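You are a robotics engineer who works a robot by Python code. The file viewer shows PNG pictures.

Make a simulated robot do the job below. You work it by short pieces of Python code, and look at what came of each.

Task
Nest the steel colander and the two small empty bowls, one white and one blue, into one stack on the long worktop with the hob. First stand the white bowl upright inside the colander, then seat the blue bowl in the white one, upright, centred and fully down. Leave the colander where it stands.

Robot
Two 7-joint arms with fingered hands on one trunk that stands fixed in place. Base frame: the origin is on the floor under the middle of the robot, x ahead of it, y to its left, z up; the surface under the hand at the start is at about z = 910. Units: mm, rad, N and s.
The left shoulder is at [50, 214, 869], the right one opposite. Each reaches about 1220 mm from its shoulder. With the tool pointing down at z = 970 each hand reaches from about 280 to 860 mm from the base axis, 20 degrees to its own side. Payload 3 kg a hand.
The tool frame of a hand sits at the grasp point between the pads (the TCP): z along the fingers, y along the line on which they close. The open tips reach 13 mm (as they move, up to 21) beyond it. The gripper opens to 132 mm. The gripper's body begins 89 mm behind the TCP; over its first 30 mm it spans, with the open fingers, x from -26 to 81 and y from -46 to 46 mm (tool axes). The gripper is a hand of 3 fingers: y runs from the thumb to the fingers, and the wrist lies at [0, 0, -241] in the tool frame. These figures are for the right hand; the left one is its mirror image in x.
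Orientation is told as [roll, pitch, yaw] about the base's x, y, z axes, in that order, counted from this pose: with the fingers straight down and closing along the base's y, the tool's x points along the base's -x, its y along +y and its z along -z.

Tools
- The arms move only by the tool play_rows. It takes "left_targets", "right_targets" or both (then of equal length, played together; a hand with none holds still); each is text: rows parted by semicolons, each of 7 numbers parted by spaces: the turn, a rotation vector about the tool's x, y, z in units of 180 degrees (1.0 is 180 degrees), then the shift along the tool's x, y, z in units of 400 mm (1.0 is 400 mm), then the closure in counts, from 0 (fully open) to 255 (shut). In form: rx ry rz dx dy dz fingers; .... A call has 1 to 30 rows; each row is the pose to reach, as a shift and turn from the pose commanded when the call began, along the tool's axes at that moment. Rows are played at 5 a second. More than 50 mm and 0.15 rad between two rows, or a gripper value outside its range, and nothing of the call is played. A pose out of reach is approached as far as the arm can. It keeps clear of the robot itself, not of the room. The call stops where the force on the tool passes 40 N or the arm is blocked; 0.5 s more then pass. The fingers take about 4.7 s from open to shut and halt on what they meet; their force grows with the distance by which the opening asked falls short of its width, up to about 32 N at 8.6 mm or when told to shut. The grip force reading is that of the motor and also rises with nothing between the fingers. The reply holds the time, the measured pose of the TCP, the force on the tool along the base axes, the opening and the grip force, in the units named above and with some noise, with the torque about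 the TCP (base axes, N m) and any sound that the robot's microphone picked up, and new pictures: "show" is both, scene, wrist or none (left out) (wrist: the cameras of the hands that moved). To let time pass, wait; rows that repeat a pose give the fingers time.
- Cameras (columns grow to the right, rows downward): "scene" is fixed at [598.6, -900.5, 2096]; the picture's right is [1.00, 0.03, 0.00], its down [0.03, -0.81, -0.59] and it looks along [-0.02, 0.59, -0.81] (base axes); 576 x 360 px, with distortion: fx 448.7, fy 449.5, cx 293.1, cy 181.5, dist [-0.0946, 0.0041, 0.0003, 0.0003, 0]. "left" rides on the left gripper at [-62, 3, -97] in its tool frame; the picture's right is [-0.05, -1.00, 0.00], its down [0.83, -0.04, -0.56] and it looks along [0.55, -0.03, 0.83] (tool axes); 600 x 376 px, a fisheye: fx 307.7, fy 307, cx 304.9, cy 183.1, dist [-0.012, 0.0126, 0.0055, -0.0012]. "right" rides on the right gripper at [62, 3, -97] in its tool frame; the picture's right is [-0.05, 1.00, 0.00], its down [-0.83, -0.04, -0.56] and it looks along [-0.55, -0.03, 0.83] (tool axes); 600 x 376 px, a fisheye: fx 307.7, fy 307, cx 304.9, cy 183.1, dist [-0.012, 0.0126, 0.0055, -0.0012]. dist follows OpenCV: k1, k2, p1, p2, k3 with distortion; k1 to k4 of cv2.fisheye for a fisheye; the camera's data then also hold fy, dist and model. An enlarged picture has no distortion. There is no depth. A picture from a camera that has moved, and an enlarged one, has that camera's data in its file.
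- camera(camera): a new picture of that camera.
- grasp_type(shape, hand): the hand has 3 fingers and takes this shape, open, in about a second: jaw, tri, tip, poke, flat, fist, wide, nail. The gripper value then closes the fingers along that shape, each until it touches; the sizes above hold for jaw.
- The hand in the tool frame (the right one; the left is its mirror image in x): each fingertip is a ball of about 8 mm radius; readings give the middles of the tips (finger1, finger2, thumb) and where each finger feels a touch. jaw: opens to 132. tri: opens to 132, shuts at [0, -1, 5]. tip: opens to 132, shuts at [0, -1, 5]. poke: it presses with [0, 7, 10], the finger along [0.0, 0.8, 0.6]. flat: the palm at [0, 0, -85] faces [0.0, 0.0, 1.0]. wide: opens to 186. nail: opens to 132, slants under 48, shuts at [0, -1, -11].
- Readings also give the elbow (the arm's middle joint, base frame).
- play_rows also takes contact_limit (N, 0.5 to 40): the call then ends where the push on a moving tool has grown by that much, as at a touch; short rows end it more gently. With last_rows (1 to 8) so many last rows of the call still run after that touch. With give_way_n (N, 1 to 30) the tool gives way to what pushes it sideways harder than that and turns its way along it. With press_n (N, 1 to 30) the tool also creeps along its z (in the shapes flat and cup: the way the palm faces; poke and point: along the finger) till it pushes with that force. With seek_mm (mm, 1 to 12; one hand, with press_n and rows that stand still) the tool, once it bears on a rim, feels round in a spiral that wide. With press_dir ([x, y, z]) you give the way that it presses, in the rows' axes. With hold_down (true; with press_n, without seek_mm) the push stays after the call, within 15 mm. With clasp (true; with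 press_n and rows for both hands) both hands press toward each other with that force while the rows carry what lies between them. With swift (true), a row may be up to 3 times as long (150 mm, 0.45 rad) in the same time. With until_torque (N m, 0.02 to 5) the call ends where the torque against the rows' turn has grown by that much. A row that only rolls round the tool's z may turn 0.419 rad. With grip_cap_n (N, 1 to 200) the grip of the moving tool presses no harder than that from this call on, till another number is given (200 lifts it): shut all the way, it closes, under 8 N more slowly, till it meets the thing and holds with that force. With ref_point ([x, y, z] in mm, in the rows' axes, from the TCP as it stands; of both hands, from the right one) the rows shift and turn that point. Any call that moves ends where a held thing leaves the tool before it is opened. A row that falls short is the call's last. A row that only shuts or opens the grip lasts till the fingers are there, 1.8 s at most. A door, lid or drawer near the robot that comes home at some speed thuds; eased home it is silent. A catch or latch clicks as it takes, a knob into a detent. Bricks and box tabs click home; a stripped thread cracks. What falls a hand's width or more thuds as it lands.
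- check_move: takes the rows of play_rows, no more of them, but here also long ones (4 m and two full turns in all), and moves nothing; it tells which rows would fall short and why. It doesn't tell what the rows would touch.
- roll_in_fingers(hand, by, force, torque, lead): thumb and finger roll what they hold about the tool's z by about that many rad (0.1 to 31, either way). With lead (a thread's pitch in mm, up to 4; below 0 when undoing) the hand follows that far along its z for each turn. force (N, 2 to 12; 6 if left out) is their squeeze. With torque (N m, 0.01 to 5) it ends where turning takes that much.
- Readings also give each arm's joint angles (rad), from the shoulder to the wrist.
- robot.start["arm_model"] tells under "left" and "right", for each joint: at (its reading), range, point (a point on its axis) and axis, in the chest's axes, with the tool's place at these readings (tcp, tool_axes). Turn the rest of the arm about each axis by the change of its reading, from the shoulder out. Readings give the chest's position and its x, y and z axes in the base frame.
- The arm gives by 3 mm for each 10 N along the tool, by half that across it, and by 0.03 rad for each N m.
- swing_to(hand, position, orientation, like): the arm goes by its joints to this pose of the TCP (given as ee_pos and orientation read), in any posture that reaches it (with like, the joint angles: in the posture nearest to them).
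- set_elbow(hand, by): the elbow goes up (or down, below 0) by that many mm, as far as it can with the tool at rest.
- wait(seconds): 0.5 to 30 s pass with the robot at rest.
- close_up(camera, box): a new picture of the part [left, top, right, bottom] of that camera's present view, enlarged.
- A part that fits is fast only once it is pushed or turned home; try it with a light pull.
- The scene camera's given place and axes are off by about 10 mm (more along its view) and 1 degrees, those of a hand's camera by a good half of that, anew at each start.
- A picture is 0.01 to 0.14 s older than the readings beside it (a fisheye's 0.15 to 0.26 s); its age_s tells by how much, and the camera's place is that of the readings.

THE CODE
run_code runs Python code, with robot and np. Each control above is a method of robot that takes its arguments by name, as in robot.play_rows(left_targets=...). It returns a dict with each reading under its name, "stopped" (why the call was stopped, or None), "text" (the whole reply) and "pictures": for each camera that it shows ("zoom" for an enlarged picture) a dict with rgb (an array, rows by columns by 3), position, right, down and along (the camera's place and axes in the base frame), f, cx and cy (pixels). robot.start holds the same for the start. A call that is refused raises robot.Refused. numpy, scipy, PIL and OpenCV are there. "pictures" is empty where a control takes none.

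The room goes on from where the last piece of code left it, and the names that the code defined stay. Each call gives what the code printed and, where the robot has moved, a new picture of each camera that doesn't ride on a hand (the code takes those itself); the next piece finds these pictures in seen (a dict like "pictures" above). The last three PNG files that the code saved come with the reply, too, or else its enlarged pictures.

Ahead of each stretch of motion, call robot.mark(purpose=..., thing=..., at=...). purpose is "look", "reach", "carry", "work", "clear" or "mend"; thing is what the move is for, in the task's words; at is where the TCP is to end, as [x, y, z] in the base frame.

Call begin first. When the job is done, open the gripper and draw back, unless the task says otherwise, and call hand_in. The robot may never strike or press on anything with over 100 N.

Request:
begin()

```text
The code runs in /workdir/runs/start0.
time_s: 0.0
left_ee_pos: [529.3, 63.7, 1156.4]
left_orientation: [0.001, 0.001, -0.217]
left_contact_force: [0.6, 0.3, -0.3]
left_moment: [0.01, -0.02, 0.0]
left_grip_width: 131.8
left_grip_force: 0.1
left_shape: jaw
left_fingertips: [[-11.5, 74.0, 5.1], [11.9, 74.5, 5.0], [0.1, -76.0, 3.8]]
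left_joint angles: [-0.185, 0.094, -0.072, 0.278, 0.138, 0.581, 1.604]
left_elbow: [287.5, 125.1, 1466.5]
right_ee_pos: [454.8, -279.1, 1203.8]
right_orientation: [0.001, 0.0, -0.216]
right_contact_force: [0.4, 0.2, -1.3]
right_moment: [-0.01, -0.01, -0.04]
right_grip_width: 131.9
right_grip_force: 0.1
right_shape: jaw
right_fingertips: [[12.1, 73.9, 5.0], [-12.4, 73.7, 4.7], [0.7, -75.5, 3.5]]
right_joint angles: [0.154, 0.019, 0.003, 0.318, -0.007, 0.604, -1.51]
right_elbow: [207.6, -240.0, 1499.0]
chest position: [-0.0, -0.1, 954.6]
chest axes: [[1.0, 0.0, 0.0], [0.0, 1.0, 0.0], [0.0, 0.0, 1.0]]
at 0 s; pictures: scene
```

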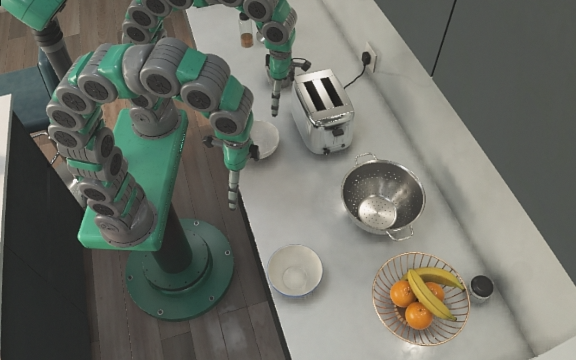

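```python
from PIL import Image
print(robot.start.keys())
print(robot.start['arm_model'])
def sv(p,name):
    Image.fromarray(p['rgb'].astype(np.uint8)).save(name)
s=robot.camera(camera='scene'); print(s['text']); 
S=s['pictures']['scene']; print({k:v for k,v in S.items() if k!='rgb'})
l=robot.camera(camera='left')['pictures']['left']; r=robot.camera(camera='right')['pictures']['right']
Image.fromarray(S['rgb']).resize((1728,1080),Image.LANCZOS).save('s.png')
Image.fromarray(l['rgb']).resize((1200,752),Image.LANCZOS).save('l.png')
Image.fromarray(r['rgb']).resize((1200,752),Image.LANCZOS).save('r.png')
print({k:v for k,v in l.items() if k!='rgb'})
print({k:v for k,v in r.items() if k!='rgb'})
```

```text
dict_keys(['stopped', 'text', 'time_s', 'left_ee_pos', 'left_orientation', 'left_contact_force', 'left_moment', 'left_grip_width', 'left_grip_force', 'left_shape', 'left_fingertips', 'left_joint angles', 'left_elbow', 'right_ee_pos', 'right_orientation', 'right_contact_force', 'right_moment', 'right_grip_width', 'right_grip_force', 'right_shape', 'right_fingertips', 'right_joint angles', 'right_elbow', 'chest position', 'chest axes', 'pictures', 'arm_model'])
{'left': {'at': [-0.185, 0.0946, -0.07086, 0.27803, 0.13806, 0.58067, 1.60308], 'range': [[-2.46091, 2.46091], [-0.41888, 0.64577], [-0.62832, 0.62832], [-0.29671, 0.64577], [-2.86234, 2.86234], [-0.68068, 0.68068], [-3.00197, 3.00197]], 'point': [[50.0, 213.8, -85.0], [71.0, 209.8, 149.8], [111.7, 196.8, 295.1], [287.0, 126.0, 513.2], [359.3, 107.7, 526.1], [529.4, 64.5, 443.6], [529.4, 64.5, 383.6]], 'axis': [[0.0, 0.0, 1.0], [0.552, 2.9488, 0.0], [-1.8873, 0.3533, 0.5597], [0.884, 3.8632, 0.5423], [-0.9552, 0.2424, -0.17], [0.738, 2.9078, 0.0], [0.0006, -0.0001, 1.0]], 'slides': [False, False, False, False, False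, False, False], 'tcp': [529.3, 64.5, 202.3], 'tool_axes': [[-0.9767, 0.2146, 0.0006], [0.2146, 0.9767, 0.0], [-0.0006, 0.0001, -1.0]]}, 'right': {'at': [0.15411, 0.02007, 0.00297, 0.31695, -0.00628, 0.60458, -1.51041], 'range': [[-2.46091, 2.46091], [-0.41888, 0.64577], [-0.62832, 0.62832], [-0.29671, 0.64577], [-2.86234, 2.86234], [-0.68068, 0.68068], [-3.00197, 3.00197]], 'point': [[50.0, -213.7, -85.0], [54.5, -214.4, 151.4], [63.5, -216.1, 302.7], [206.6, -239.9, 547.2], [279.3, -251.3, 565.4], [454.6, -278.8, 492.0], [454.6, -278.9, 432.0]], 'axis': [[0.0, 0.0, -1.0], [0.4605, 2.9645, 0.0], [1.9727, -0.3064, -0.1202], [0.6154, 3.9523, 0.0242], [0.9589, -0.1508, 0.2403], [0.466, 2.9636, -0.0001], [0.0, 0.0, -1.0]], 'slides': [False, False, False, False, False, False, False], 'tcp': [454.5, -278.9, 250.6], 'tool_axes': [[-0.9767, 0.2147, 0.0], [0.2147, 0.9767, 0.0], [0.0, 0.0, -1.0]]}}
taken
{'position': array([ 598.6, -900.5, 2096. ]), 'right': array([0.9994, 0.0339, 0.    ]), 'down': array([ 0.0275, -0.8102, -0.5856]), 'along': array([-0.0198,  0.5852, -0.8106]), 'f': 448.7, 'cx': 293.1, 'cy': 181.5, 'fy': 449.5, 'dist': array([-0.0946,  0.0041,  0.0003,  0.0003,  0.    ]), 'model': 'radial', 'age_s': 0.031}
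{'position': array([ 590.7,   56.1, 1253. ]), 'right': array([-0.1617, -0.9868, -0.0011]), 'down': array([-0.8202,  0.1339,  0.5562]), 'along': array([-0.5487,  0.0909, -0.831 ]), 'f': 307.7, 'cx': 304.9, 'cy': 183.1, 'fy': 307.0, 'dist': array([-0.012 ,  0.0126,  0.0055, -0.0012]), 'model': 'fisheye', 'age_s': 0.18}
{'position': array([ 395. , -262.4, 1300.7]), 'right': array([2.657e-01, 9.641e-01, 5.000e-04]), 'down': array([ 0.8017, -0.2211,  0.5553]), 'along': array([ 0.5355, -0.1471, -0.8317]), 'f': 307.7, 'cx': 304.9, 'cy': 183.1, 'fy': 307.0, 'dist': array([-0.012 ,  0.0126,  0.0055, -0.0012]), 'model': 'fisheye', 'age_s': 0.215}
at 0 s; pictures: s.png, l.png, r.png
```

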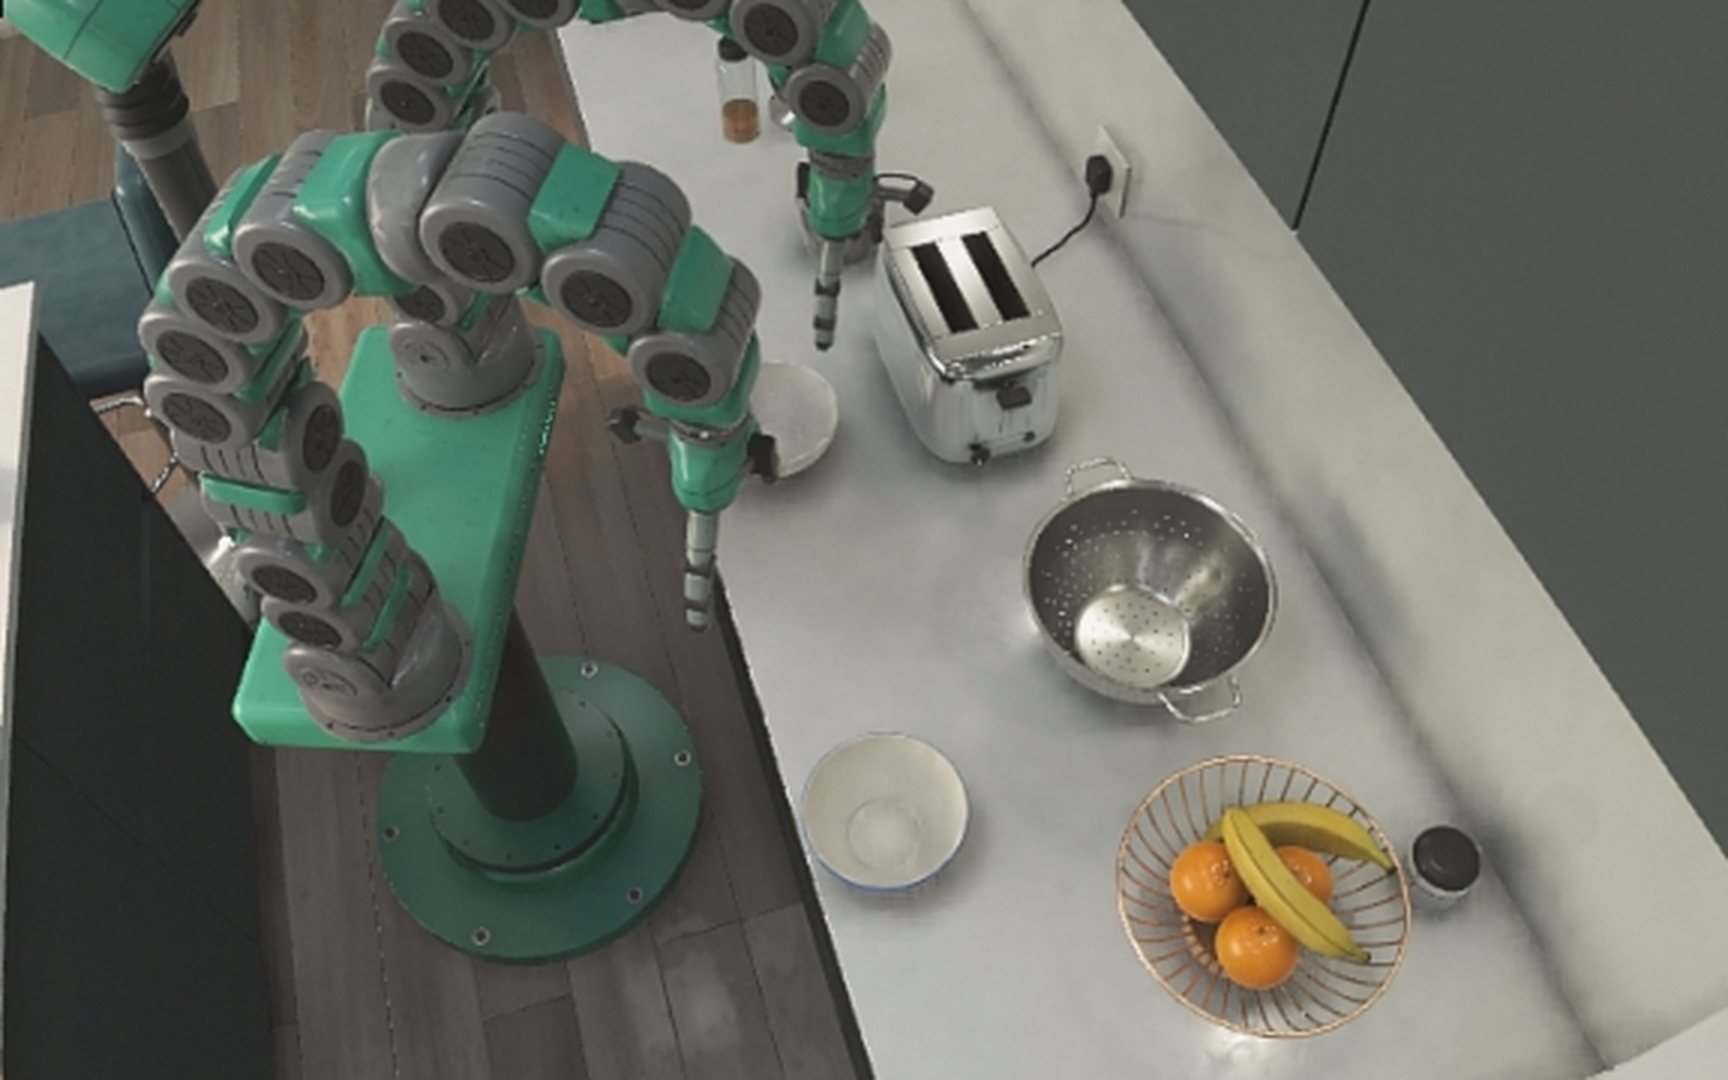

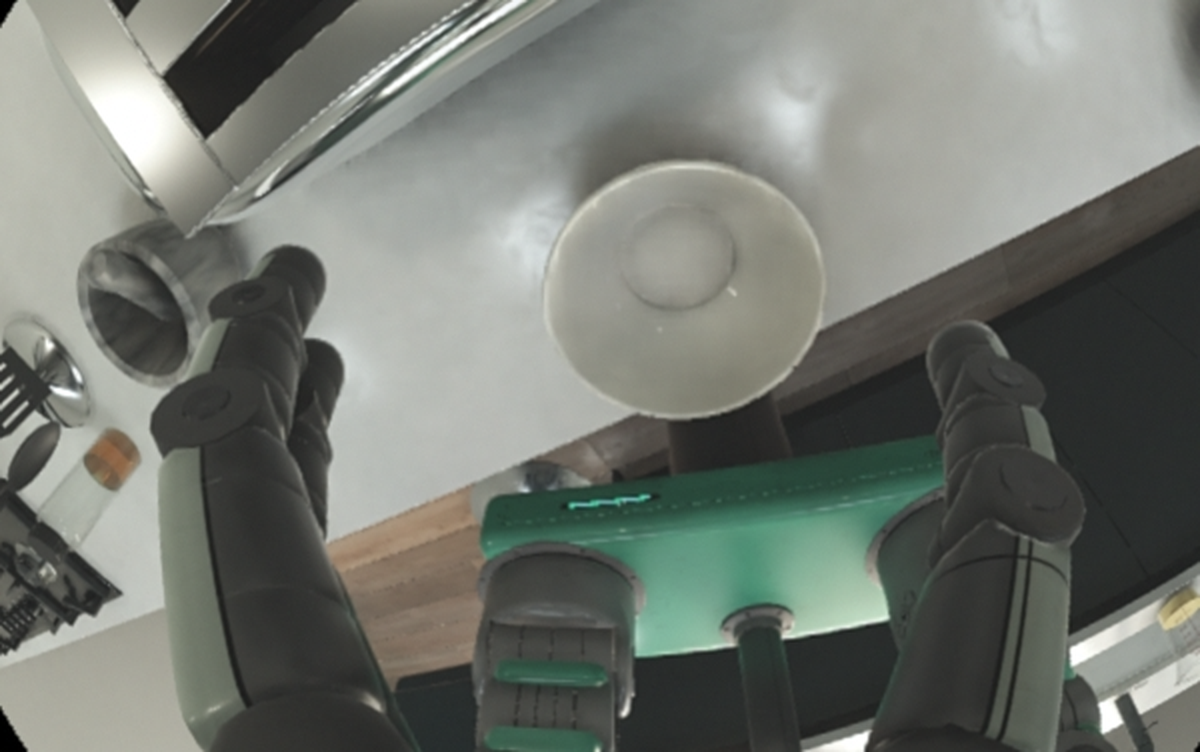

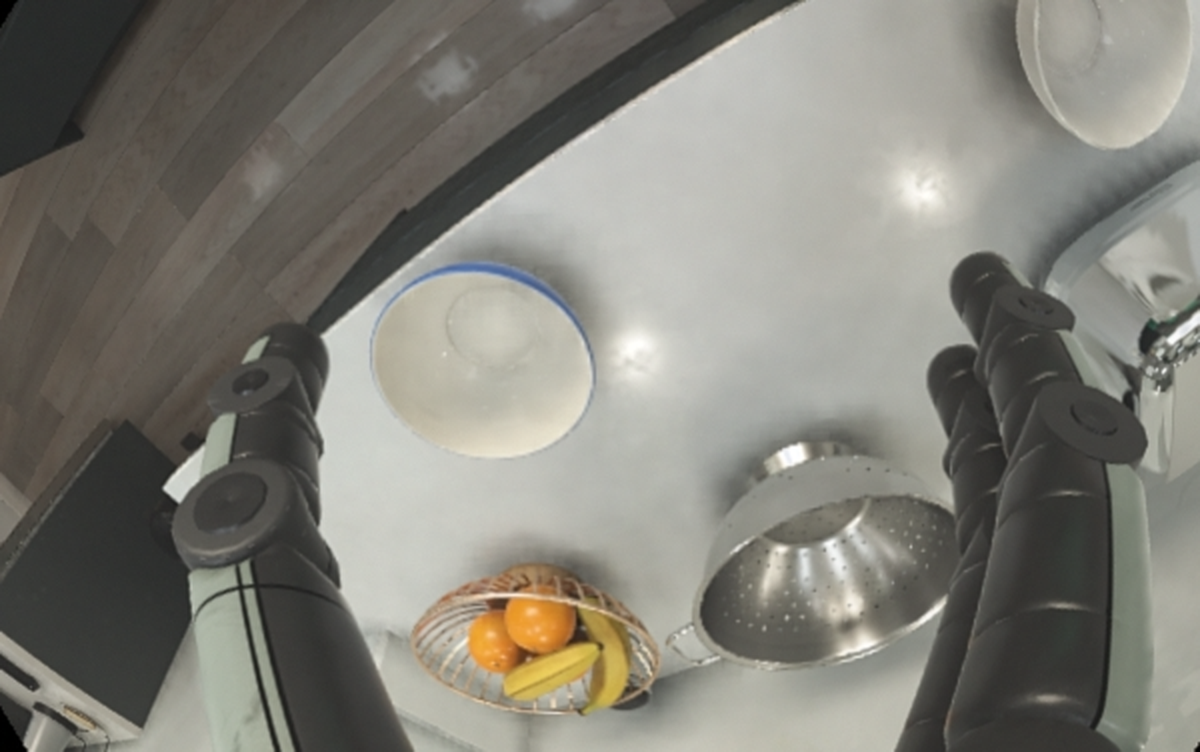

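```python
import cv2
Z={}
def cu(name,cam,box):
    z=robot.close_up(camera=cam,box=box)['pictures']['zoom']
    Z[name]=z; sv(z,name+'.png'); print(name,z['rgb'].shape,{k:v for k,v in z.items() if k!='rgb'})
    return z
cu('s_col','scene',[330,145,440,250])
cu('s_blue','scene',[255,232,335,312])
cu('s_white','scene',[220,100,300,180])
```

```text
s_col (358, 576, 3) {'position': array([ 598.6, -900.5, 2096. ]), 'right': array([0.9994, 0.0339, 0.    ]), 'down': array([ 0.0275, -0.8102, -0.5856]), 'along': array([-0.0198,  0.5852, -0.8106]), 'f': 1515.6, 'cx': -25.7, 'cy': 124.5, 'age_s': 0.031}
s_blue (358, 576, 3) {'position': array([ 598.6, -900.5, 2096. ]), 'right': array([0.9994, 0.0339, 0.    ]), 'down': array([ 0.0275, -0.8102, -0.5856]), 'along': array([-0.0198,  0.5852, -0.8106]), 'f': 1986.6, 'cx': 279.4, 'cy': -223.7, 'age_s': 0.031}
s_white (358, 576, 3) {'position': array([ 598.6, -900.5, 2096. ]), 'right': array([0.9994, 0.0339, 0.    ]), 'down': array([ 0.0275, -0.8102, -0.5856]), 'along': array([-0.0198,  0.5852, -0.8106]), 'f': 2001.7, 'cx': 436.5, 'cy': 364.9, 'age_s': 0.031}
at 0 s; pictures: s_col.png, s_blue.png, s_white.png
```

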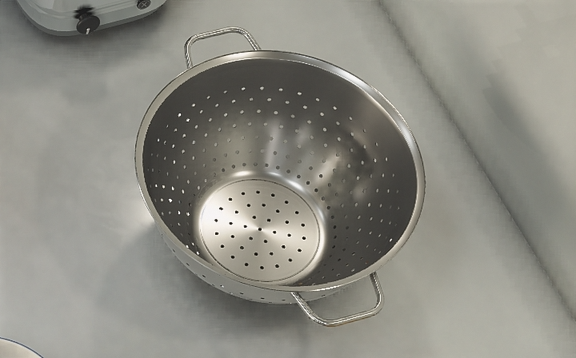

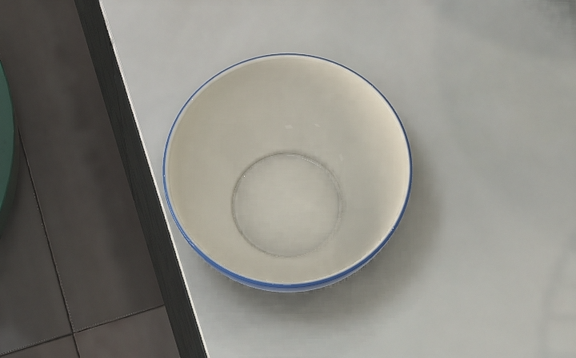

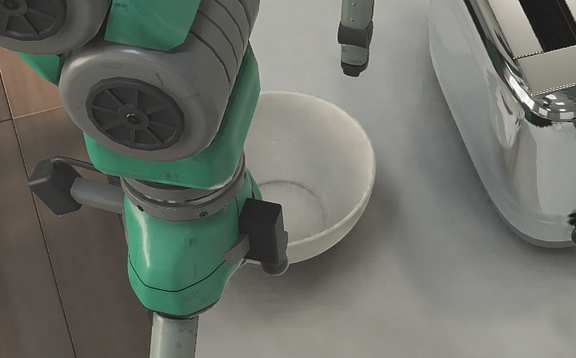

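```python
cu('l_white','left',[255,60,430,225])
cu('r_blue','right',[170,115,315,245])
cu('r_col','right',[320,205,500,350])
```

```text
l_white (600, 600, 3) {'position': array([ 590.7,   56.1, 1253. ]), 'right': array([-0.1617, -0.9868, -0.0011]), 'down': array([-0.8202,  0.1339,  0.5562]), 'along': array([-0.5487,  0.0909, -0.831 ]), 'f': 949.1, 'cx': 164.3, 'cy': 445.4, 'age_s': 0.18}
r_blue (600, 600, 3) {'position': array([ 395. , -262.4, 1300.7]), 'right': array([2.657e-01, 9.641e-01, 5.000e-04]), 'down': array([ 0.8017, -0.2211,  0.5553]), 'along': array([ 0.5355, -0.1471, -0.8317]), 'f': 1171.9, 'cx': 560.6, 'cy': 313.2, 'age_s': 0.215}
r_col (600, 600, 3) {'position': array([ 395. , -262.4, 1300.7]), 'right': array([2.657e-01, 9.641e-01, 5.000e-04]), 'down': array([ 0.8017, -0.2211,  0.5553]), 'along': array([ 0.5355, -0.1471, -0.8317]), 'f': 759.2, 'cx': -37.5, 'cy': -0.5, 'age_s': 0.215}
at 0 s; pictures: l_white.png, r_blue.png, r_col.png
```

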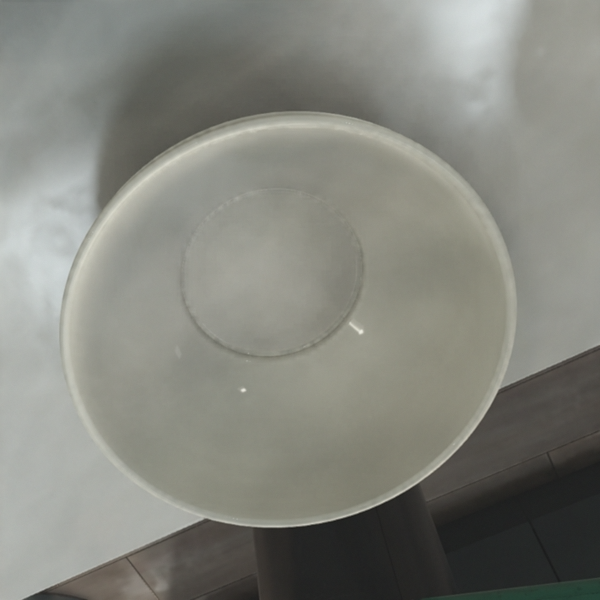

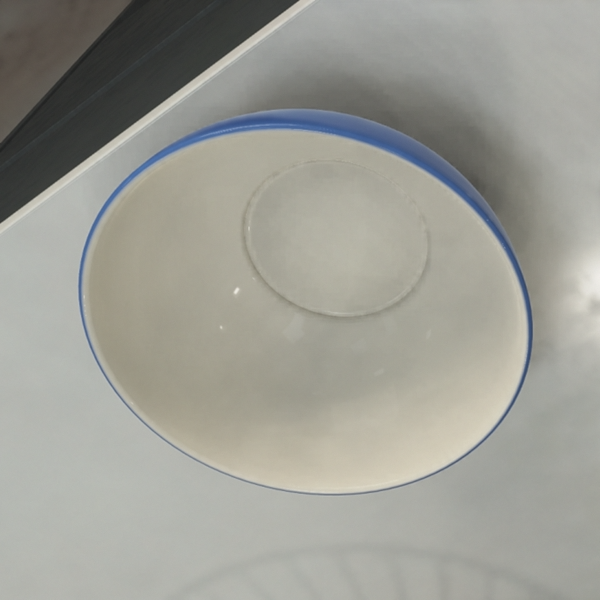

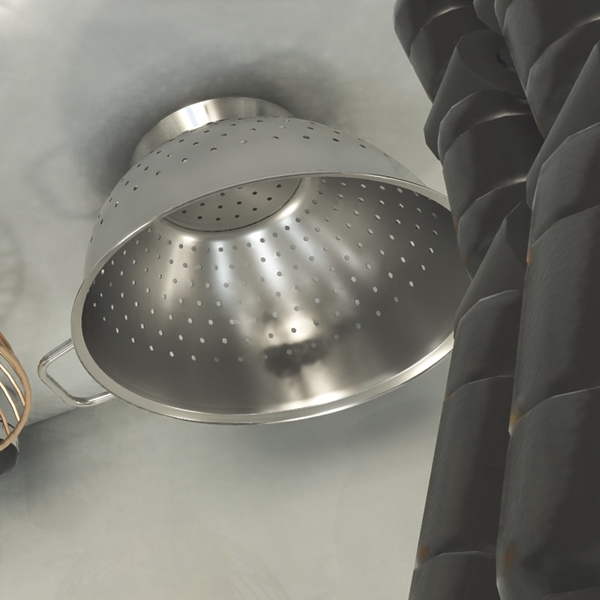

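```python
from scipy.optimize import least_squares
from scipy.spatial.transform import Rotation as Rot
cu('r_white','right',[490,0,600,90])
def ray(p,uv):
    uv=np.atleast_2d(np.array(uv,float)); fx=p['f']; fy=p.get('fy',fx)
    K=np.array([[fx,0,p['cx']],[0,fy,p['cy']],[0,0,1]])
    if 'dist' in p:
        if p['model']=='fisheye': n=cv2.fisheye.undistortPoints(uv.reshape(-1,1,2),K,np.array(p['dist'])).reshape(-1,2)
        else: n=cv2.undistortPoints(uv.reshape(-1,1,2),K,np.array(p['dist'])).reshape(-1,2)
    else: n=(uv-[p['cx'],p['cy']])/[fx,fy]
    d=n[:,:1]*p['right']+n[:,1:]*p['down']+p['along']
    return d/np.linalg.norm(d,axis=1,keepdims=True)
def onz(p,uv,z):
    d=ray(p,uv); t=(z-p['position'][2])/d[:,2]; return p['position']+d*t[:,None]
def proj(p,X):
    X=np.atleast_2d(X)-p['position']; c=np.stack([X@p['right'],X@p['down'],X@p['along']],1)
    fx=p['f']; fy=p.get('fy',fx); K=np.array([[fx,0,p['cx']],[0,fy,p['cy']],[0,0,1]])
    if 'dist' in p:
        if p['model']=='fisheye': return cv2.fisheye.projectPoints(c.reshape(-1,1,3),np.zeros(3),np.zeros(3),K,np.array(p['dist']))[0].reshape(-1,2)
        return cv2.projectPoints(c.reshape(-1,1,3),np.zeros(3),np.zeros(3),K,np.array(p['dist']))[0].reshape(-1,2)
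    return c[:,:2]/c[:,2:]*[fx,fy]+[p['cx'],p['cy']]
def circ(P):
    A=np.c_[2*P[:,0],2*P[:,1],np.ones(len(P))]; b=(P[:,:2]**2).sum(1); s=np.linalg.lstsq(A,b,rcond=None)[0]
    R=np.sqrt(s[2]+s[0]**2+s[1]**2); return s[0],s[1],R,np.std(np.hypot(P[:,0]-s[0],P[:,1]-s[1]))
pts={
 'l_white':[(60,335),(72,268),(105,207),(160,155),(230,121),(305,112),(400,135),(470,188),(508,255),(517,315),(500,390),(455,455),(400,495),(340,519),(270,527),(205,518),(130,477),(80,410)],
 's_white':[(262,91),(300,93),(335,105),(362,129),(376,165),(372,196),(352,223),(320,241),(290,249)],
 'r_blue':[(79,290),(88,238),(120,188),(170,149),(230,127),(300,125),(380,146),(450,188),(500,243),(527,300),(531,350),(515,405),(470,452),(410,483),(335,495),(250,484),(180,450),(120,398),(90,345)],
 's_blue':[(163,170),(172,127),(200,87),(240,61),(288,53),(340,64),(380,92),(405,133),(412,172),(402,215),(375,253),(335,279),(288,287),(240,279),(200,254),(172,213)],
 's_col':[(135,160),(145,120),(175,78),(215,57),(262,50),(320,59),(370,84),(405,120),(424,165),(422,210),(402,248),(365,278),(320,291),(270,290),(220,277),(175,248),(145,205)],
 'r_col':[(71,325),(82,280),(115,240),(165,203),(230,178),(300,169),(370,174),(430,190),(452,350),(400,385),(340,410),(260,424),(180,420),(120,400),(85,368)],
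}
for n,P in pts.items():
    for z in ([960,970,980,990] if 'col' not in n else [1000,1015,1030,1045]):
        print(n,z,np.round(circ(onz(Z[n],P,z)),1))
```

```text
r_white (600, 600, 3) {'position': array([ 395. , -262.4, 1300.7]), 'right': array([2.657e-01, 9.641e-01, 5.000e-04]), 'down': array([ 0.8017, -0.2211,  0.5553]), 'along': array([ 0.5355, -0.1471, -0.8317]), 'f': 588.5, 'cx': -421.1, 'cy': 723.4, 'age_s': 0.215}
l_white 960 [430.6  39.5  79.1   0.8]
l_white 970 [436.   40.1  76.4   0.8]
l_white 980 [441.5  40.7  73.7   0.8]
l_white 990 [447.   41.2  71.    0.8]
s_white 960 [439.4  97.2  80.7   0.9]
s_white 970 [440.8  88.4  80.    0.9]
s_white 980 [442.2  79.6  79.3   0.9]
s_white 990 [443.6  70.9  78.6   0.8]
r_blue 960 [ 597.5 -410.6   78.5    0.6]
r_blue 970 [ 591.6 -406.3   76.2    0.6]
r_blue 980 [ 5.856e+02 -4.019e+02  7.390e+01  5.000e-01]
r_blue 990 [ 5.797e+02 -3.976e+02  7.160e+01  5.000e-01]
s_blue 960 [ 585.8 -377.    77.5    0.6]
s_blue 970 [ 585.9 -381.6   76.8    0.6]
s_blue 980 [ 586.  -386.2   76.1    0.6]
s_blue 990 [ 586.1 -390.8   75.4    0.6]
s_col 1000 [ 840.1 -143.6  127.5    1.3]
s_col 1015 [ 836.8 -153.9  125.7    1.3]
s_col 1030 [ 833.5 -164.3  124.     1.3]
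s_col 1045 [ 830.2 -174.7  122.2    1.3]
r_col 1000 [ 885.4 -183.1  137.2    2. ]
r_col 1015 [ 861.  -187.1  130.4    1.9]
r_col 1030 [ 836.5 -191.   123.5    1.8]
r_col 1045 [ 812.  -195.   116.7    1.7]
at 0 s; pictures: r_white.png
```

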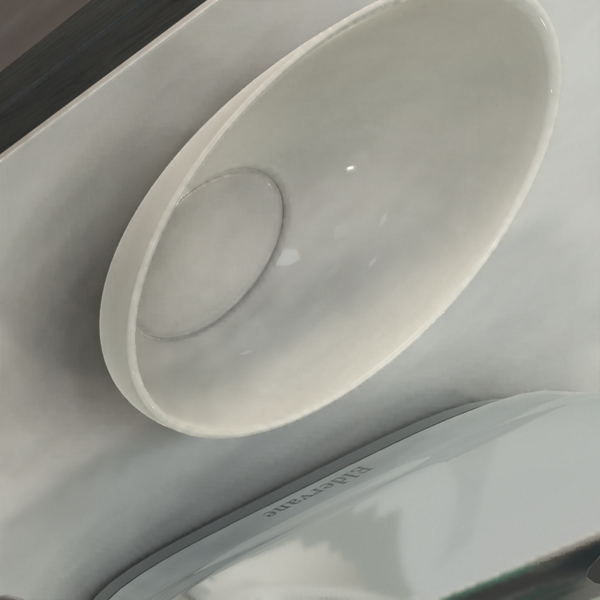

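```python
pts['r_white']=[(135,290),(148,245),(178,195),(225,130),(290,62),(370,12),(540,3),(560,50),(556,120),(530,190),(480,265),(410,342),(330,405),(260,433),(215,437),(165,417),(137,360)]
bot={'l_white':[(181,275),(192,229),(225,199),(275,188),(325,200),(356,233),(364,272),(351,314),(315,346),(265,357),(220,346),(190,314)],
'r_blue':[(244,230),(255,190),(285,167),(325,160),(375,171),(412,200),(431,245),(420,285),(388,309),(345,317),(295,304),(258,270)],
's_blue':[(232,205),(243,173),(265,157),(290,152),(320,162),(338,182),(344,205),(334,234),(312,252),(287,257),(258,249),(239,229)],
'r_white':[(180,200),(210,177),(245,167),(273,178),(287,210),(277,255),(245,300),(205,329),(165,340),(140,333)],
's_col':[(200,230),(210,201),(233,184),(260,179),(292,187),(313,207),(320,230),(311,258),(288,276),(260,281),(228,273),(207,254)],
'r_col':[(163,218),(185,228),(215,231),(250,225),(280,209),(297,192),(303,177)]}
edge={'r_blue':[(0,228),(160,109),(305,0)],'s_blue':[(98,0),(141,140),(207,357)],'l_white':[(20,600),(200,521),(505,387),(599,344)],'r_white':[(0,155),(207,0)]}
def pert(p,x):
    q=dict(p); R=Rot.from_rotvec(x[3:6]).as_matrix(); q['position']=p['position']+x[:3]
    for k in('right','down','along'): q[k]=R@p[k]
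    return q
objs=['white','blue','col']
def unpack(x):
    cams={c:x[6*i:6*i+6] for i,c in enumerate('slr')}
    O={o:x[18+6*i:24+6*i] for i,o in enumerate(objs)}
    return cams,O,x[36:]
def res(x):
    cams,O,E=unpack(x); r=[]
    for c,s in zip('slr',(1,.55,.55)):
        r+=list(cams[c][:3]/(7*s))+list(cams[c][3:]/(np.radians(0.8)*s))
    for n,P in pts.items():
        o=O[n[2:]]; X=onz(pert(Z[n],cams[n[0]]),P,o[2]); r+=list((np.hypot(X[:,0]-o[0],X[:,1]-o[1])-o[3])/1.0)
    for n,P in bot.items():
        o=O[n[2:]]; X=onz(pert(Z[n],cams[n[0]]),P,o[4]); r+=list((np.hypot(X[:,0]-o[0],X[:,1]-o[1])-o[5])/1.0)
    for n,P in edge.items():
        X=onz(pert(Z[n],cams[n[0]]),P,E[2]); r+=list((X[:,0]*np.cos(E[0])+X[:,1]*np.sin(E[0])-E[1])/1.5)
    r.append((E[2]-910)/4)
    r.append((O['white'][4]-E[2]-8)/4); r.append((O['blue'][4]-E[2]-8)/4)
    return np.array(r)
x0=np.r_[np.zeros(18),[438,42,975,76,918,38],[588,-403,975,75,918,38],[835,-190,1030,123,935,55],[0.3,340,910]]
sol=least_squares(res,x0,x_scale='jac'); cams,O,E=unpack(sol.x)
np.set_printoptions(suppress=True,precision=3,linewidth=150)
print(sol.cost,len(sol.fun)); print(cams); print(O); print(E)
print(np.sqrt(np.diag(np.linalg.inv(sol.jac.T@sol.jac)))[18:])
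```

```text
88.44615967606958 209
{'s': array([  4.324,  10.958, -10.012,  -0.021,   0.012,  -0.003]), 'l': array([ 1.758,  2.583,  1.18 ,  0.004, -0.007, -0.008]), 'r': array([-3.066, -5.898,  3.236, -0.007,  0.008,  0.003])}
{'white': array([444.064,  45.382, 977.948,  74.105, 920.094,  34.677]), 'blue': array([ 579.752, -409.323,  983.478,   73.899,  925.084,   34.317]), 'col': array([ 820.189, -199.649, 1035.926,  119.282,  932.206,   52.644])}
[  0.342 335.322 908.502]
[3.047 3.227 2.796 0.526 3.101 0.334 2.978 3.005 3.077 0.467 3.293 0.286 3.263 3.439 2.784 0.703 3.165 0.403 0.005 3.408 3.024]
at 0 s; pictures: none, as the robot has not moved
```

```python
sil=np.array([(85,262),(90,238),(100,210),(115,186),(135,163),(160,146),(190,130),(225,120),(265,117),(305,120),(340,130),(370,145),(400,164),(425,185)],float)
from scipy.interpolate import CubicSpline
cs=CubicSpline(np.arange(len(sil)),sil); sd=cs(np.linspace(0,len(sil)-1,200))
pc=pert(Z['r_col'],cams['r'])
for z in range(930,1040,10):
    X=onz(pc,sd,z); d=np.hypot(X[:,0]-O['col'][0],X[:,1]-O['col'][1]); print(z,round(d[:100].min(),1),round(d[100:].min(),1))
ps=pert(S,cams['s'])
print('toaster top',onz(ps,np.array([(885,225),(993,207),(1060,330),(940,375)])/3,1095))
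print('toaster base',onz(ps,np.array([(945,462),(1050,442),(880,350)])/3,912))
print('basket',onz(ps,np.array([(1117,885),(1410,900),(1245,755),(1280,1037)])/3,990))
pl=pert(l,cams['l'])
def tri(items):
    A=np.zeros((3,3));b=np.zeros(3)
    for p,uv in items:
        d=ray(p,uv)[0];M=np.eye(3)-np.outer(d,d);A+=M;b+=M@p['position']
    return np.linalg.solve(A,b)
print('slot corner',tri([(ps,np.array([912,247])/3),(pl,np.array([205,138])/2)]))
R0=np.diag([-1.,1,-1])
def Rof(o): return Rot.from_euler('xyz',o).as_matrix()@R0
def oof(R): return Rot.from_matrix(R@R0.T).as_euler('xyz')
print(Rof(robot.start['right_orientation']).T)
cmd={h:(np.array(robot.start[h+'_ee_pos']),Rof(robot.start[h+'_orientation'])) for h in('left','right')}
def rowtxt(h,poses):
    p0,Rc=cmd[h]; out=[]
    for p,R,g in poses:
        rv=Rot.from_matrix(Rc.T@R).as_rotvec()/np.pi; d=Rc.T@(np.array(p)-p0)/400
        out.append(' '.join('%.5f'%v for v in np.r_[rv,d])+' %d'%round(g))
    return '; '.join(out)
for h,yaw in(('right',0.0),('left',-0.49)):
    for lean in ([0,5,10,15] if h=='right' else [20,30,40]):
        for z in (1000,1125):
            R=Rof([0,-np.radians(lean),yaw])
            print(h,lean,z,robot.check_move(**{h+'_targets':rowtxt(h,[([820,-200,z],R,0)])})['text'])
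```

```text
930 55.2 55.2
940 65.3 65.3
950 74.9 75.2
960 84.5 84.6
970 93.0 93.4
980 98.7 98.5
990 102.5 102.6
1000 105.5 106.3
1010 108.7 108.5
1020 113.4 111.6
1030 119.3 116.2
toaster top [[ 563.571  212.284 1095.   ]
 [ 680.412  243.387 1095.   ]
 [ 744.258   60.913 1095.   ]
 [ 623.547   -2.286 1095.   ]]
toaster base [[633.411  33.369 912.   ]
 [750.854  64.354 912.   ]
 [556.431 199.495 912.   ]]
basket [[ 778.58  -478.294  990.   ]
 [1027.935 -488.781  990.   ]
 [ 901.755 -354.777  990.   ]
 [ 902.049 -604.284  990.   ]]
slot corner [ 591.127  192.312 1082.331]
[[-0.977  0.214  0.   ]
 [ 0.214  0.977  0.001]
 [ 0.     0.001 -1.   ]]
right 0 1000 right hand would fall short: row 1 (row 1: joint 6 at its end (1 is at the shoulder); short by 30.0 mm and 0.017 rad; no clear posture reaches the last pose from here; it does with the tool turned by [0.192, -0.192, 0.0] rad about the base axes)
right fingertips at the last pose, as now bent (base frame): [[808.0, -126.0, 995.0], [832.0, -126.0, 995.0], [820.0, -275.0, 996.0]]
right 0 1125 right hand would fall short: row 1 (row 1: joint 6 at its end (1 is at the shoulder); short by 141.0 mm and 0.087 rad; no clear posture reaches the last pose from here; it does with the tool turned by [0.0, -0.262, 0.0] rad about the base axes)
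right fingertips at the last pose, as now bent (base frame): [[808.0, -126.0, 1120.0], [832.0, -126.0, 1120.0], [820.0, -275.0, 1121.0]]
right 5 1000 every row is in reach
right fingertips at the last pose, as now bent (base frame): [[808.0, -126.0, 994.0], [832.0, -126.0, 996.0], [820.0, -275.0, 996.0]]
right 5 1125 right hand would fall short: row 1 (row 1: joint 6 at its end (1 is at the shoulder); short by 95.0 mm and 0.07 rad; no clear posture reaches the last pose from here; it does with the tool turned by [0.192, -0.192, 0.017] rad about the base axes)
right fingertips at the last pose, as now bent (base frame): [[808.0, -126.0, 1119.0], [832.0, -126.0, 1121.0], [820.0, -275.0, 1121.0]]
right 10 1000 every row is in reach
right fingertips at the last pose, as now bent (base frame): [[809.0, -126.0, 993.0], [832.0, -126.0, 997.0], [820.0, -275.0, 996.0]]
right 10 1125 right hand would fall short: row 1 (row 1: joint 6 at its end (1 is at the shoulder); short by 41.0 mm and 0.035 rad; no clear posture reaches the last pose from here; it does with the tool turned by [0.175, -0.192, 0.035] rad about the base axes)
right fingertips at the last pose, as now bent (base frame): [[809.0, -126.0, 1118.0], [833.0, -126.0, 1122.0], [820.0, -275.0, 1121.0]]
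right 15 1000 every row is in reach
right fingertips at the last pose, as now bent (base frame): [[810.0, -126.0, 992.0], [833.0, -126.0, 999.0], [821.0, -275.0, 997.0]]
right 15 1125 every row is in reach
right fingertips at the last pose, as now bent (base frame): [[810.0, -126.0, 1117.0], [833.0, -126.0, 1124.0], [821.0, -275.0, 1122.0]]
left 20 1000 left hand would fall short: row 1 (row 1: the arm can't take that pose from this posture; short by 17.0 mm and 0.017 rad; no clear posture reaches the last pose from here; it does with the tool turned by [0.07, -0.244, 0.07] rad about the base axes)
left fingertips at the last pose, as now bent (base frame): [[866.0, -140.0, 999.0], [847.0, -129.0, 991.0], [786.0, -266.0, 996.0]]
left 20 1125 left hand would fall short: row 1 (row 1: joint 6 at its end (1 is at the shoulder); short by 103.0 mm and 0.105 rad; no clear posture reaches the last pose from here; it does with the tool turned by [-0.122, -0.227, 0.0] rad about the base axes)
left fingertips at the last pose, as now bent (base frame): [[866.0, -140.0, 1124.0], [847.0, -129.0, 1116.0], [786.0, -266.0, 1121.0]]
left 30 1000 every row is in reach
left fingertips at the last pose, as now bent (base frame): [[866.0, -140.0, 1002.0], [848.0, -130.0, 990.0], [787.0, -266.0, 997.0]]
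left 30 1125 left hand would fall short: row 1 (row 1: the arm can't take that pose from this posture; short by 14.0 mm and 0.017 rad; no clear posture reaches the last pose from here; it does with the tool turned by [0.052, -0.244, 0.087] rad about the base axes)
left fingertips at the last pose, as now bent (base frame): [[866.0, -140.0, 1127.0], [848.0, -130.0, 1115.0], [787.0, -266.0, 1122.0]]
left 40 1000 every row is in reach
left fingertips at the last pose, as now bent (base frame): [[866.0, -140.0, 1004.0], [850.0, -131.0, 988.0], [787.0, -267.0, 997.0]]
left 40 1125 every row is in reach
left fingertips at the last pose, as now bent (base frame): [[866.0, -140.0, 1129.0], [850.0, -131.0, 1113.0], [787.0, -266.0, 1122.0]]
at 0 s; pictures: scene
```

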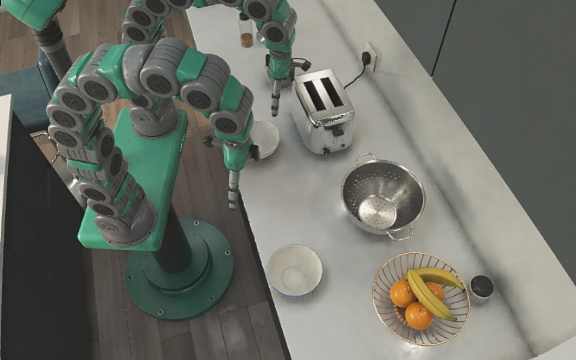

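```python
robot.mark(purpose='reach',thing='white bowl',at=[444,45,975])
o=robot.grasp_type(shape='wide',hand='right'); print(o['text'])
r2=robot.camera(camera='right')['pictures']['right']
Image.fromarray(r2['rgb']).resize((1200,752),Image.LANCZOS).save('r.png')
cu('s_hand','scene',[190,130,280,230])
```

```text
time_s: 0.9
left_ee_pos: [529.3, 63.7, 1156.4]
left_orientation: [0.001, 0.003, -0.217]
left_contact_force: [-0.4, 1.1, -0.2]
left_moment: [0.02, -0.03, -0.02]
left_grip_width: 131.8
left_grip_force: 0.1
left_shape: jaw
left_fingertips: [[-11.5, 74.0, 5.1], [11.9, 74.5, 5.0], [0.1, -76.0, 3.8]]
left_joint angles: [-0.185, 0.094, -0.072, 0.278, 0.138, 0.581, 1.604]
left_elbow: [287.5, 125.1, 1466.5]
right_ee_pos: [454.8, -279.1, 1203.8]
right_orientation: [0.001, 0.0, -0.216]
right_contact_force: [-0.1, -0.2, -0.5]
right_moment: [-0.01, 0.02, -0.02]
right_grip_width: 185.6
right_grip_force: 0.0
right_shape: wide
right_fingertips: [[11.5, 102.4, -11.7], [-11.8, 101.9, -12.0], [0.4, -101.6, -14.9]]
right_joint angles: [0.154, 0.019, 0.003, 0.318, -0.007, 0.604, -1.51]
right_elbow: [207.6, -240.0, 1499.0]
chest position: [-0.0, -0.1, 954.6]
chest axes: [[1.0, 0.0, 0.0], [0.0, 1.0, 0.0], [0.0, 0.0, 1.0]]
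s_hand (358, 576, 3) {'position': array([ 598.6, -900.5, 2096. ]), 'right': array([0.999, 0.034, 0.   ]), 'down': array([ 0.028, -0.81 , -0.586]), 'along': array([-0.02 ,  0.585, -0.811]), 'f': 1600.6, 'cx': 496.4, 'cy': 184.7, 'age_s': 0.028}
at 1 s; pictures: scene, r.png, s_hand.png
```

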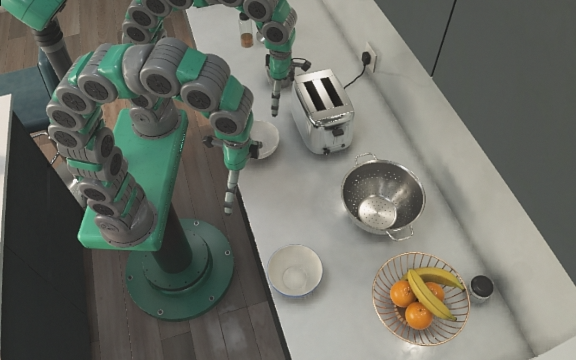

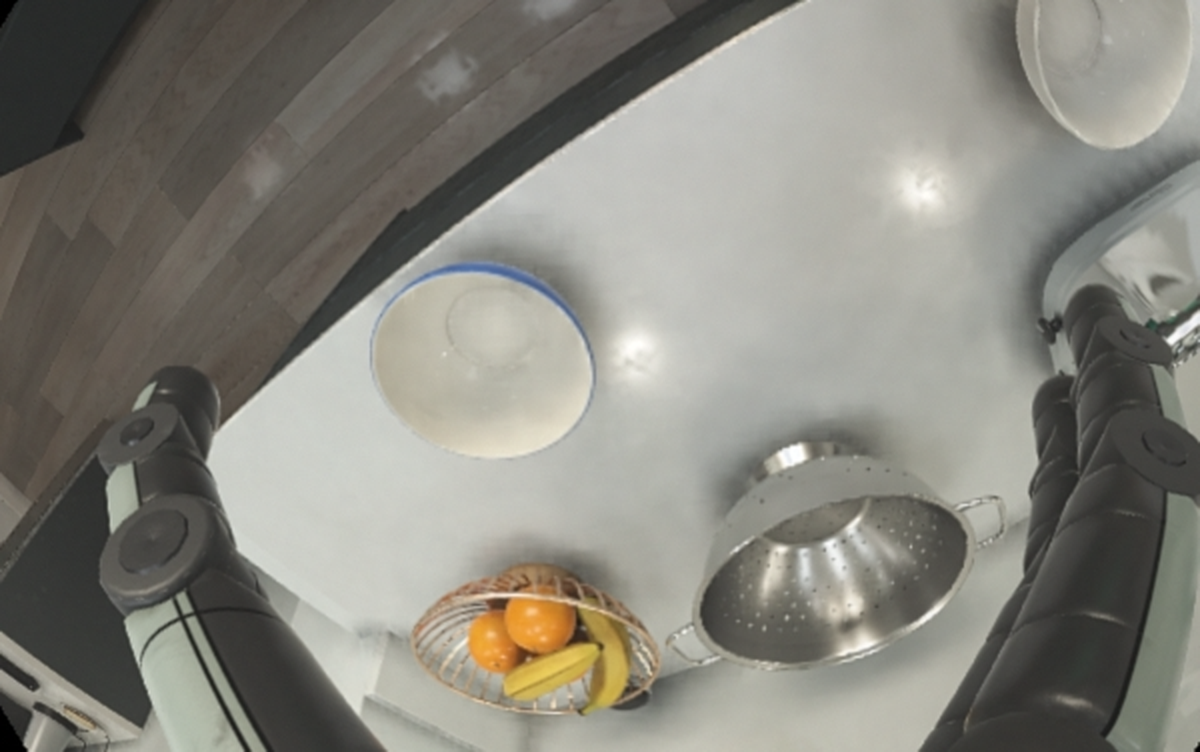

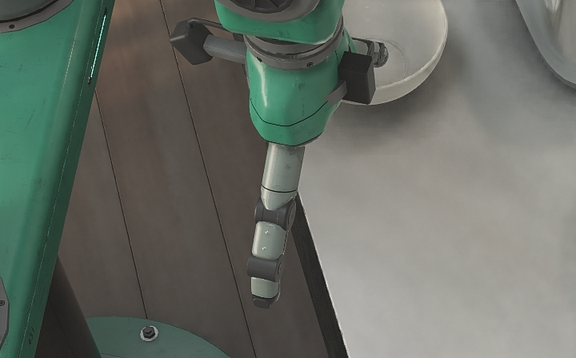

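```python
pT,RT=cmd['right']
def tool_on_x(p,uv,x):
    d=RT.T@ray(p,np.array(uv)/2)[0]; c=RT.T@(p['position']-pT); return c+d*(x-c[0])/d[0]
for nm,p,L in(('jaw',r,[((285,365),0),((252,380),9),((233,505),10),((985,287),12),((1037,305),21),((1093,415),22)]),('wide',r2,[((180,407),0),((137,432),9),((152,545),10),((1095,318),12),((1135,337),21),((1165,450),22)])):
    print(nm); 
    for uv,x in L: print('  ',tool_on_x(p,uv,x))
# arm model
def fk(h,q):
    m=robot.start['arm_model'][h]; R=np.eye(3); t=np.zeros(3); P=[]
    for i in range(7):
        pt=np.array(m['point'][i]); P.append(R@pt+t)
        Ri=Rot.from_rotvec(np.array(m['axis'][i])*(q[i]-m['at'][i])).as_matrix()
        t=R@(pt-Ri@pt)+t; R=R@Ri
    ch=np.array([0,0,954.6])
    return R@np.array(m['tcp'])+t+ch,R@np.array(m['tool_axes']).T,np.array(P)+ch
lean=np.radians(12)
Rw=Rof([0,-lean,0.3]); Rc=Rof([0,-lean,0.0])
print(robot.check_move(left_targets=rowtxt('left',[([470,330,1210],Rof([0,0,0.1]),0)]*7),right_targets=rowtxt('right',[([435,40,1060],Rw,0),([444,45,972],Rw,0),([460,20,1040],Rw,0),([650,-180,1125],Rc,0),([790,-200,1120],Rc,0),([820,-200,1085],Rc,0),([820,-200,990],Rc,0)]))['text'])
```

```text
jaw
   [ -0.    -69.271   2.001]
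   [  9.    -63.939 -16.836]
   [ 10.    -50.    -48.669]
   [12.    76.367  0.84 ]
   [ 21.     70.383 -23.044]
   [ 22.     59.586 -52.083]
wide
   [  0.    -90.586 -12.342]
   [  9.    -83.156 -31.885]
   [ 10.    -60.38  -57.202]
   [ 12.     97.413 -12.259]
   [ 21.     85.205 -33.635]
   [ 22.     66.737 -59.831]
every row is in reach
left fingertips at the last pose, as now bent (base frame): [[474.0, 406.0, 1204.0], [450.0, 403.0, 1204.0], [477.0, 256.0, 1205.0]]
right fingertips at the last pose, as now bent (base frame): [[806.0, -98.0, 999.0], [829.0, -98.0, 1004.0], [817.0, -301.0, 1005.0]]
at 1 s; pictures: scene
```

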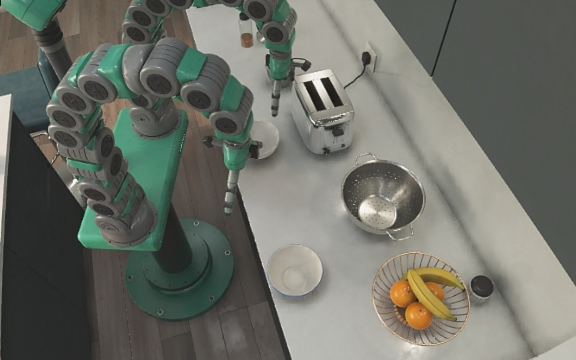

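```python
print('bottle base',onz(ps,np.array([(741,130)])/3,910),'top',tri([(ps,np.array([731,45])/3),(pl,np.array([15,565])/2)]))
print('crock base',onz(ps,np.array([(845,240)])/3,910),onz(pl,np.array([(205,270)])/2,910))
for z in (980,1000,1030,1060): print(z,onz(pl,np.array([(138,315)])/2,z))
cu('s_far','scene',[200,0,330,100]); cu('l_far','left',[0,90,130,300])
def ik(h,p,R,q0):
    m=robot.start['arm_model'][h]; rg=np.array(m['range'])
    def f(q):
        a,B,_=fk(h,q); return np.r_[a-p,300*Rot.from_matrix(B@R.T).as_rotvec(),1*(q-q0)]
    s=least_squares(f,np.clip(q0,rg[:,0]+1e-3,rg[:,1]-1e-3),bounds=(rg[:,0],rg[:,1])); return s.x,np.linalg.norm(s.fun[:6])
qr=np.array(robot.start['right_joint angles']); ql=np.array(robot.start['left_joint angles'])
for p in ([435,30,1060],[444,45,972]):
    q,e=ik('right',np.array(p),Rc,qr); print(q,e); print(fk('right',q)[2])
q,e=ik('left',np.array([520,290,1180]),Rof([0,0,-0.217]),ql); print(q,e); print(fk('left',q)[2])
```

```text
bottle base [[353.719 606.689 910.   ]] top [ 368.026  567.813 1081.429]
crock base [[506.338 389.285 910.   ]] [[497.883 370.4   910.   ]]
980 [[502.272 379.894 980.   ]]
1000 [[ 508.85   356.464 1000.   ]]
1030 [[ 518.718  321.318 1030.   ]]
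1060 [[ 528.586  286.171 1060.   ]]
s_far (358, 576, 3) {'position': array([ 598.6, -900.5, 2096. ]), 'right': array([0.999, 0.034, 0.   ]), 'down': array([ 0.028, -0.81 , -0.586]), 'along': array([-0.02 ,  0.585, -0.811]), 'f': 1556.3, 'cx': 387.8, 'cy': 641.5, 'age_s': 0.028}
l_far (600, 600, 3) {'position': array([ 590.7,   56.1, 1253. ]), 'right': array([-0.162, -0.987, -0.001]), 'down': array([-0.82 ,  0.134,  0.556]), 'along': array([-0.549,  0.091, -0.831]), 'f': 537.2, 'cx': 912.3, 'cy': 261.4, 'age_s': 0.177}
[-0.383  0.059 -0.233  0.4    0.387  0.39  -1.178] 0.0029121779322374567
[[  50.    -213.7    869.6  ]
 [  54.225 -211.999 1106.   ]
 [  79.301 -202.221 1255.168]
 [ 192.838  -34.214 1454.435]
 [ 262.043   -7.464 1438.891]
 [ 384.857   30.104 1296.135]
 [ 397.382   30.019 1237.457]]
[-0.415  0.123 -0.239  0.415  0.403  0.31  -1.153] 0.0032468147367898585
[[  50.    -213.7    869.6  ]
 [  54.167 -211.863 1106.   ]
 [ 104.166 -190.138 1247.435]
 [ 242.148   -2.233 1410.152]
 [ 305.856   22.429 1377.297]
 [ 393.855   45.103 1208.135]
 [ 406.383   45.019 1149.457]]
[ 0.074  0.071  0.064  0.289 -0.127  0.59   1.228] 0.0018825458189697295
[[  50.     213.8    869.6  ]
 [  71.325  215.304 1104.4  ]
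 [ 103.525  212.373 1252.36 ]
 [ 269.97   258.302 1483.654]
 [ 343.553  267.683 1498.692]
 [ 519.957  290.012 1421.3  ]
 [ 519.993  290.019 1361.3  ]]
at 1 s; pictures: s_far.png, l_far.png
```

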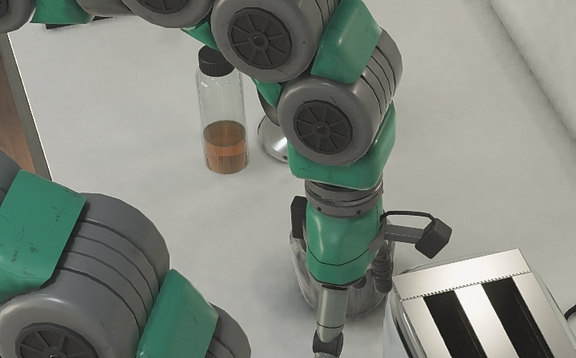

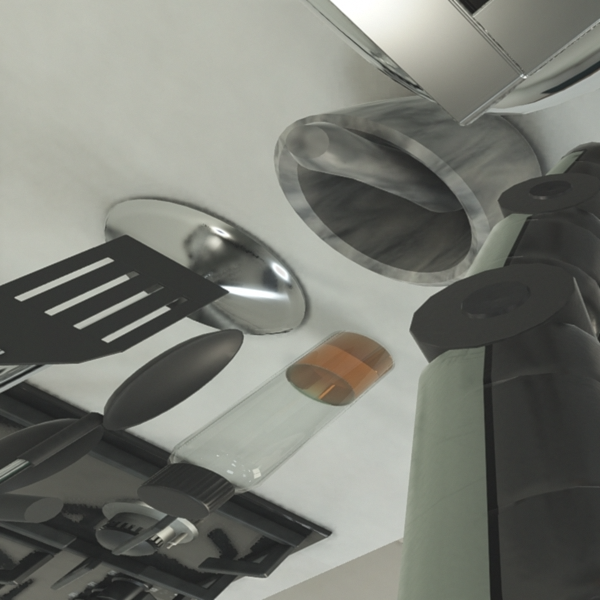

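```python
from scipy.spatial.transform import Slerp
from scipy.special import comb
grip={'left':0,'right':0}
def bez(P,n=400):
    P=np.array(P,float); k=len(P)-1; t=np.linspace(0,1,n)[:,None]
    return sum(comb(k,i)*t**i*(1-t)**(k-i)*P[i] for i in range(k+1))
def ease(n,a=0.3,b=0.3):
    t=np.linspace(0,1,1001); v=np.minimum(1,np.minimum(t/max(a,1e-6),(1-t)/max(b,1e-6))); s=np.cumsum(v); s=(s-s[0])/(s[-1]-s[0])
    return np.interp(np.arange(1,n+1)/n,t,s)
def path(h,ctrl,R1,n,g1=None,curve=None,a=0.3,b=0.3,gwin=(0,1),rwin=(0,1)):
    p0,Ra=cmd[h]; C=bez([p0]+list(ctrl)) if curve is None else curve
    L=np.r_[0,np.cumsum(np.linalg.norm(np.diff(C,axis=0),axis=1))]; s=ease(n,a,b)
    sl=Slerp([0,1],Rot.from_matrix([Ra,R1])); g0=grip[h]; g1=g0 if g1 is None else g1
    w=lambda u,win: float(np.clip((u-win[0])/(win[1]-win[0]),0,1))
    return [(np.array([np.interp(u*L[-1],L,C[:,i]) for i in range(3)]),sl(w(u,rwin)).as_matrix(),g0+(g1-g0)*w(u,gwin)) for u in s]
def play(show='none',**kw):
    hs={h:kw.pop(h) for h in('left','right') if h in kw}
    o=robot.play_rows(**{h+'_targets':rowtxt(h,P) for h,P in hs.items()},show=show,**kw)
    for h,P in hs.items():
        grip[h]=round(P[-1][2])
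        if o['stopped'] is None: cmd[h]=(np.array(P[-1][0],float),P[-1][1])
        else: cmd[h]=(np.array(o[h+'_ee_pos']),Rof(o[h+'_orientation']))
    print('stopped:',o['stopped']); print('\n'.join(t for t in o['text'].split('\n') if not t.startswith('chest') and (not t.startswith('left') or 'left' in hs)))
    return o
robot.mark(purpose='reach',thing='white bowl',at=[444,45,970])
PR=path('right',[[445,-100,1190],[438,45,1150],[440,45,1040]],Rc,14)
PL=path('left',[[505,280,1175]],cmd['left'][1],9); PL+= [PL[-1]]*5
o=play(left=PL,right=PR)
r3=robot.camera(camera='right')['pictures']['right']
Image.fromarray(r3['rgb']).resize((1200,752),Image.LANCZOS).save('r.png')
```

```text
stopped: None
time_s: 4.0
left_ee_pos: [504.2, 281.1, 1174.6]
left_orientation: [0.001, 0.001, -0.217]
left_contact_force: [0.0, -0.3, 0.3]
left_moment: [0.01, -0.02, 0.01]
left_grip_width: 131.8
left_grip_force: 0.0
left_shape: jaw
left_fingertips: [[-11.5, 74.0, 5.1], [11.9, 74.5, 5.0], [0.1, -76.0, 3.8]]
left_joint angles: [0.054, 0.058, 0.056, 0.304, -0.113, 0.585, 1.262]
left_elbow: [255.6, 260.0, 1484.1]
right_ee_pos: [441.1, 44.0, 1040.0]
right_orientation: [0.003, -0.206, -0.003]
right_contact_force: [0.4, 0.7, 0.7]
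right_moment: [0.01, 0.03, -0.02]
right_grip_width: 185.6
right_grip_force: 0.0
right_shape: wide
right_fingertips: [[12.3, 101.8, -12.6], [-12.4, 102.4, -13.4], [-0.4, -100.4, -15.3]]
right_joint angles: [-0.456, 0.014, -0.255, 0.461, 0.461, 0.367, -1.222]
right_elbow: [165.5, -24.9, 1423.3]
left joints allow a turn about the tool's z of: [4.538, -2.094]
right joints allow a turn about the tool's z of: [2.094, -2.618]
at 4 s; pictures: scene, r.png
```

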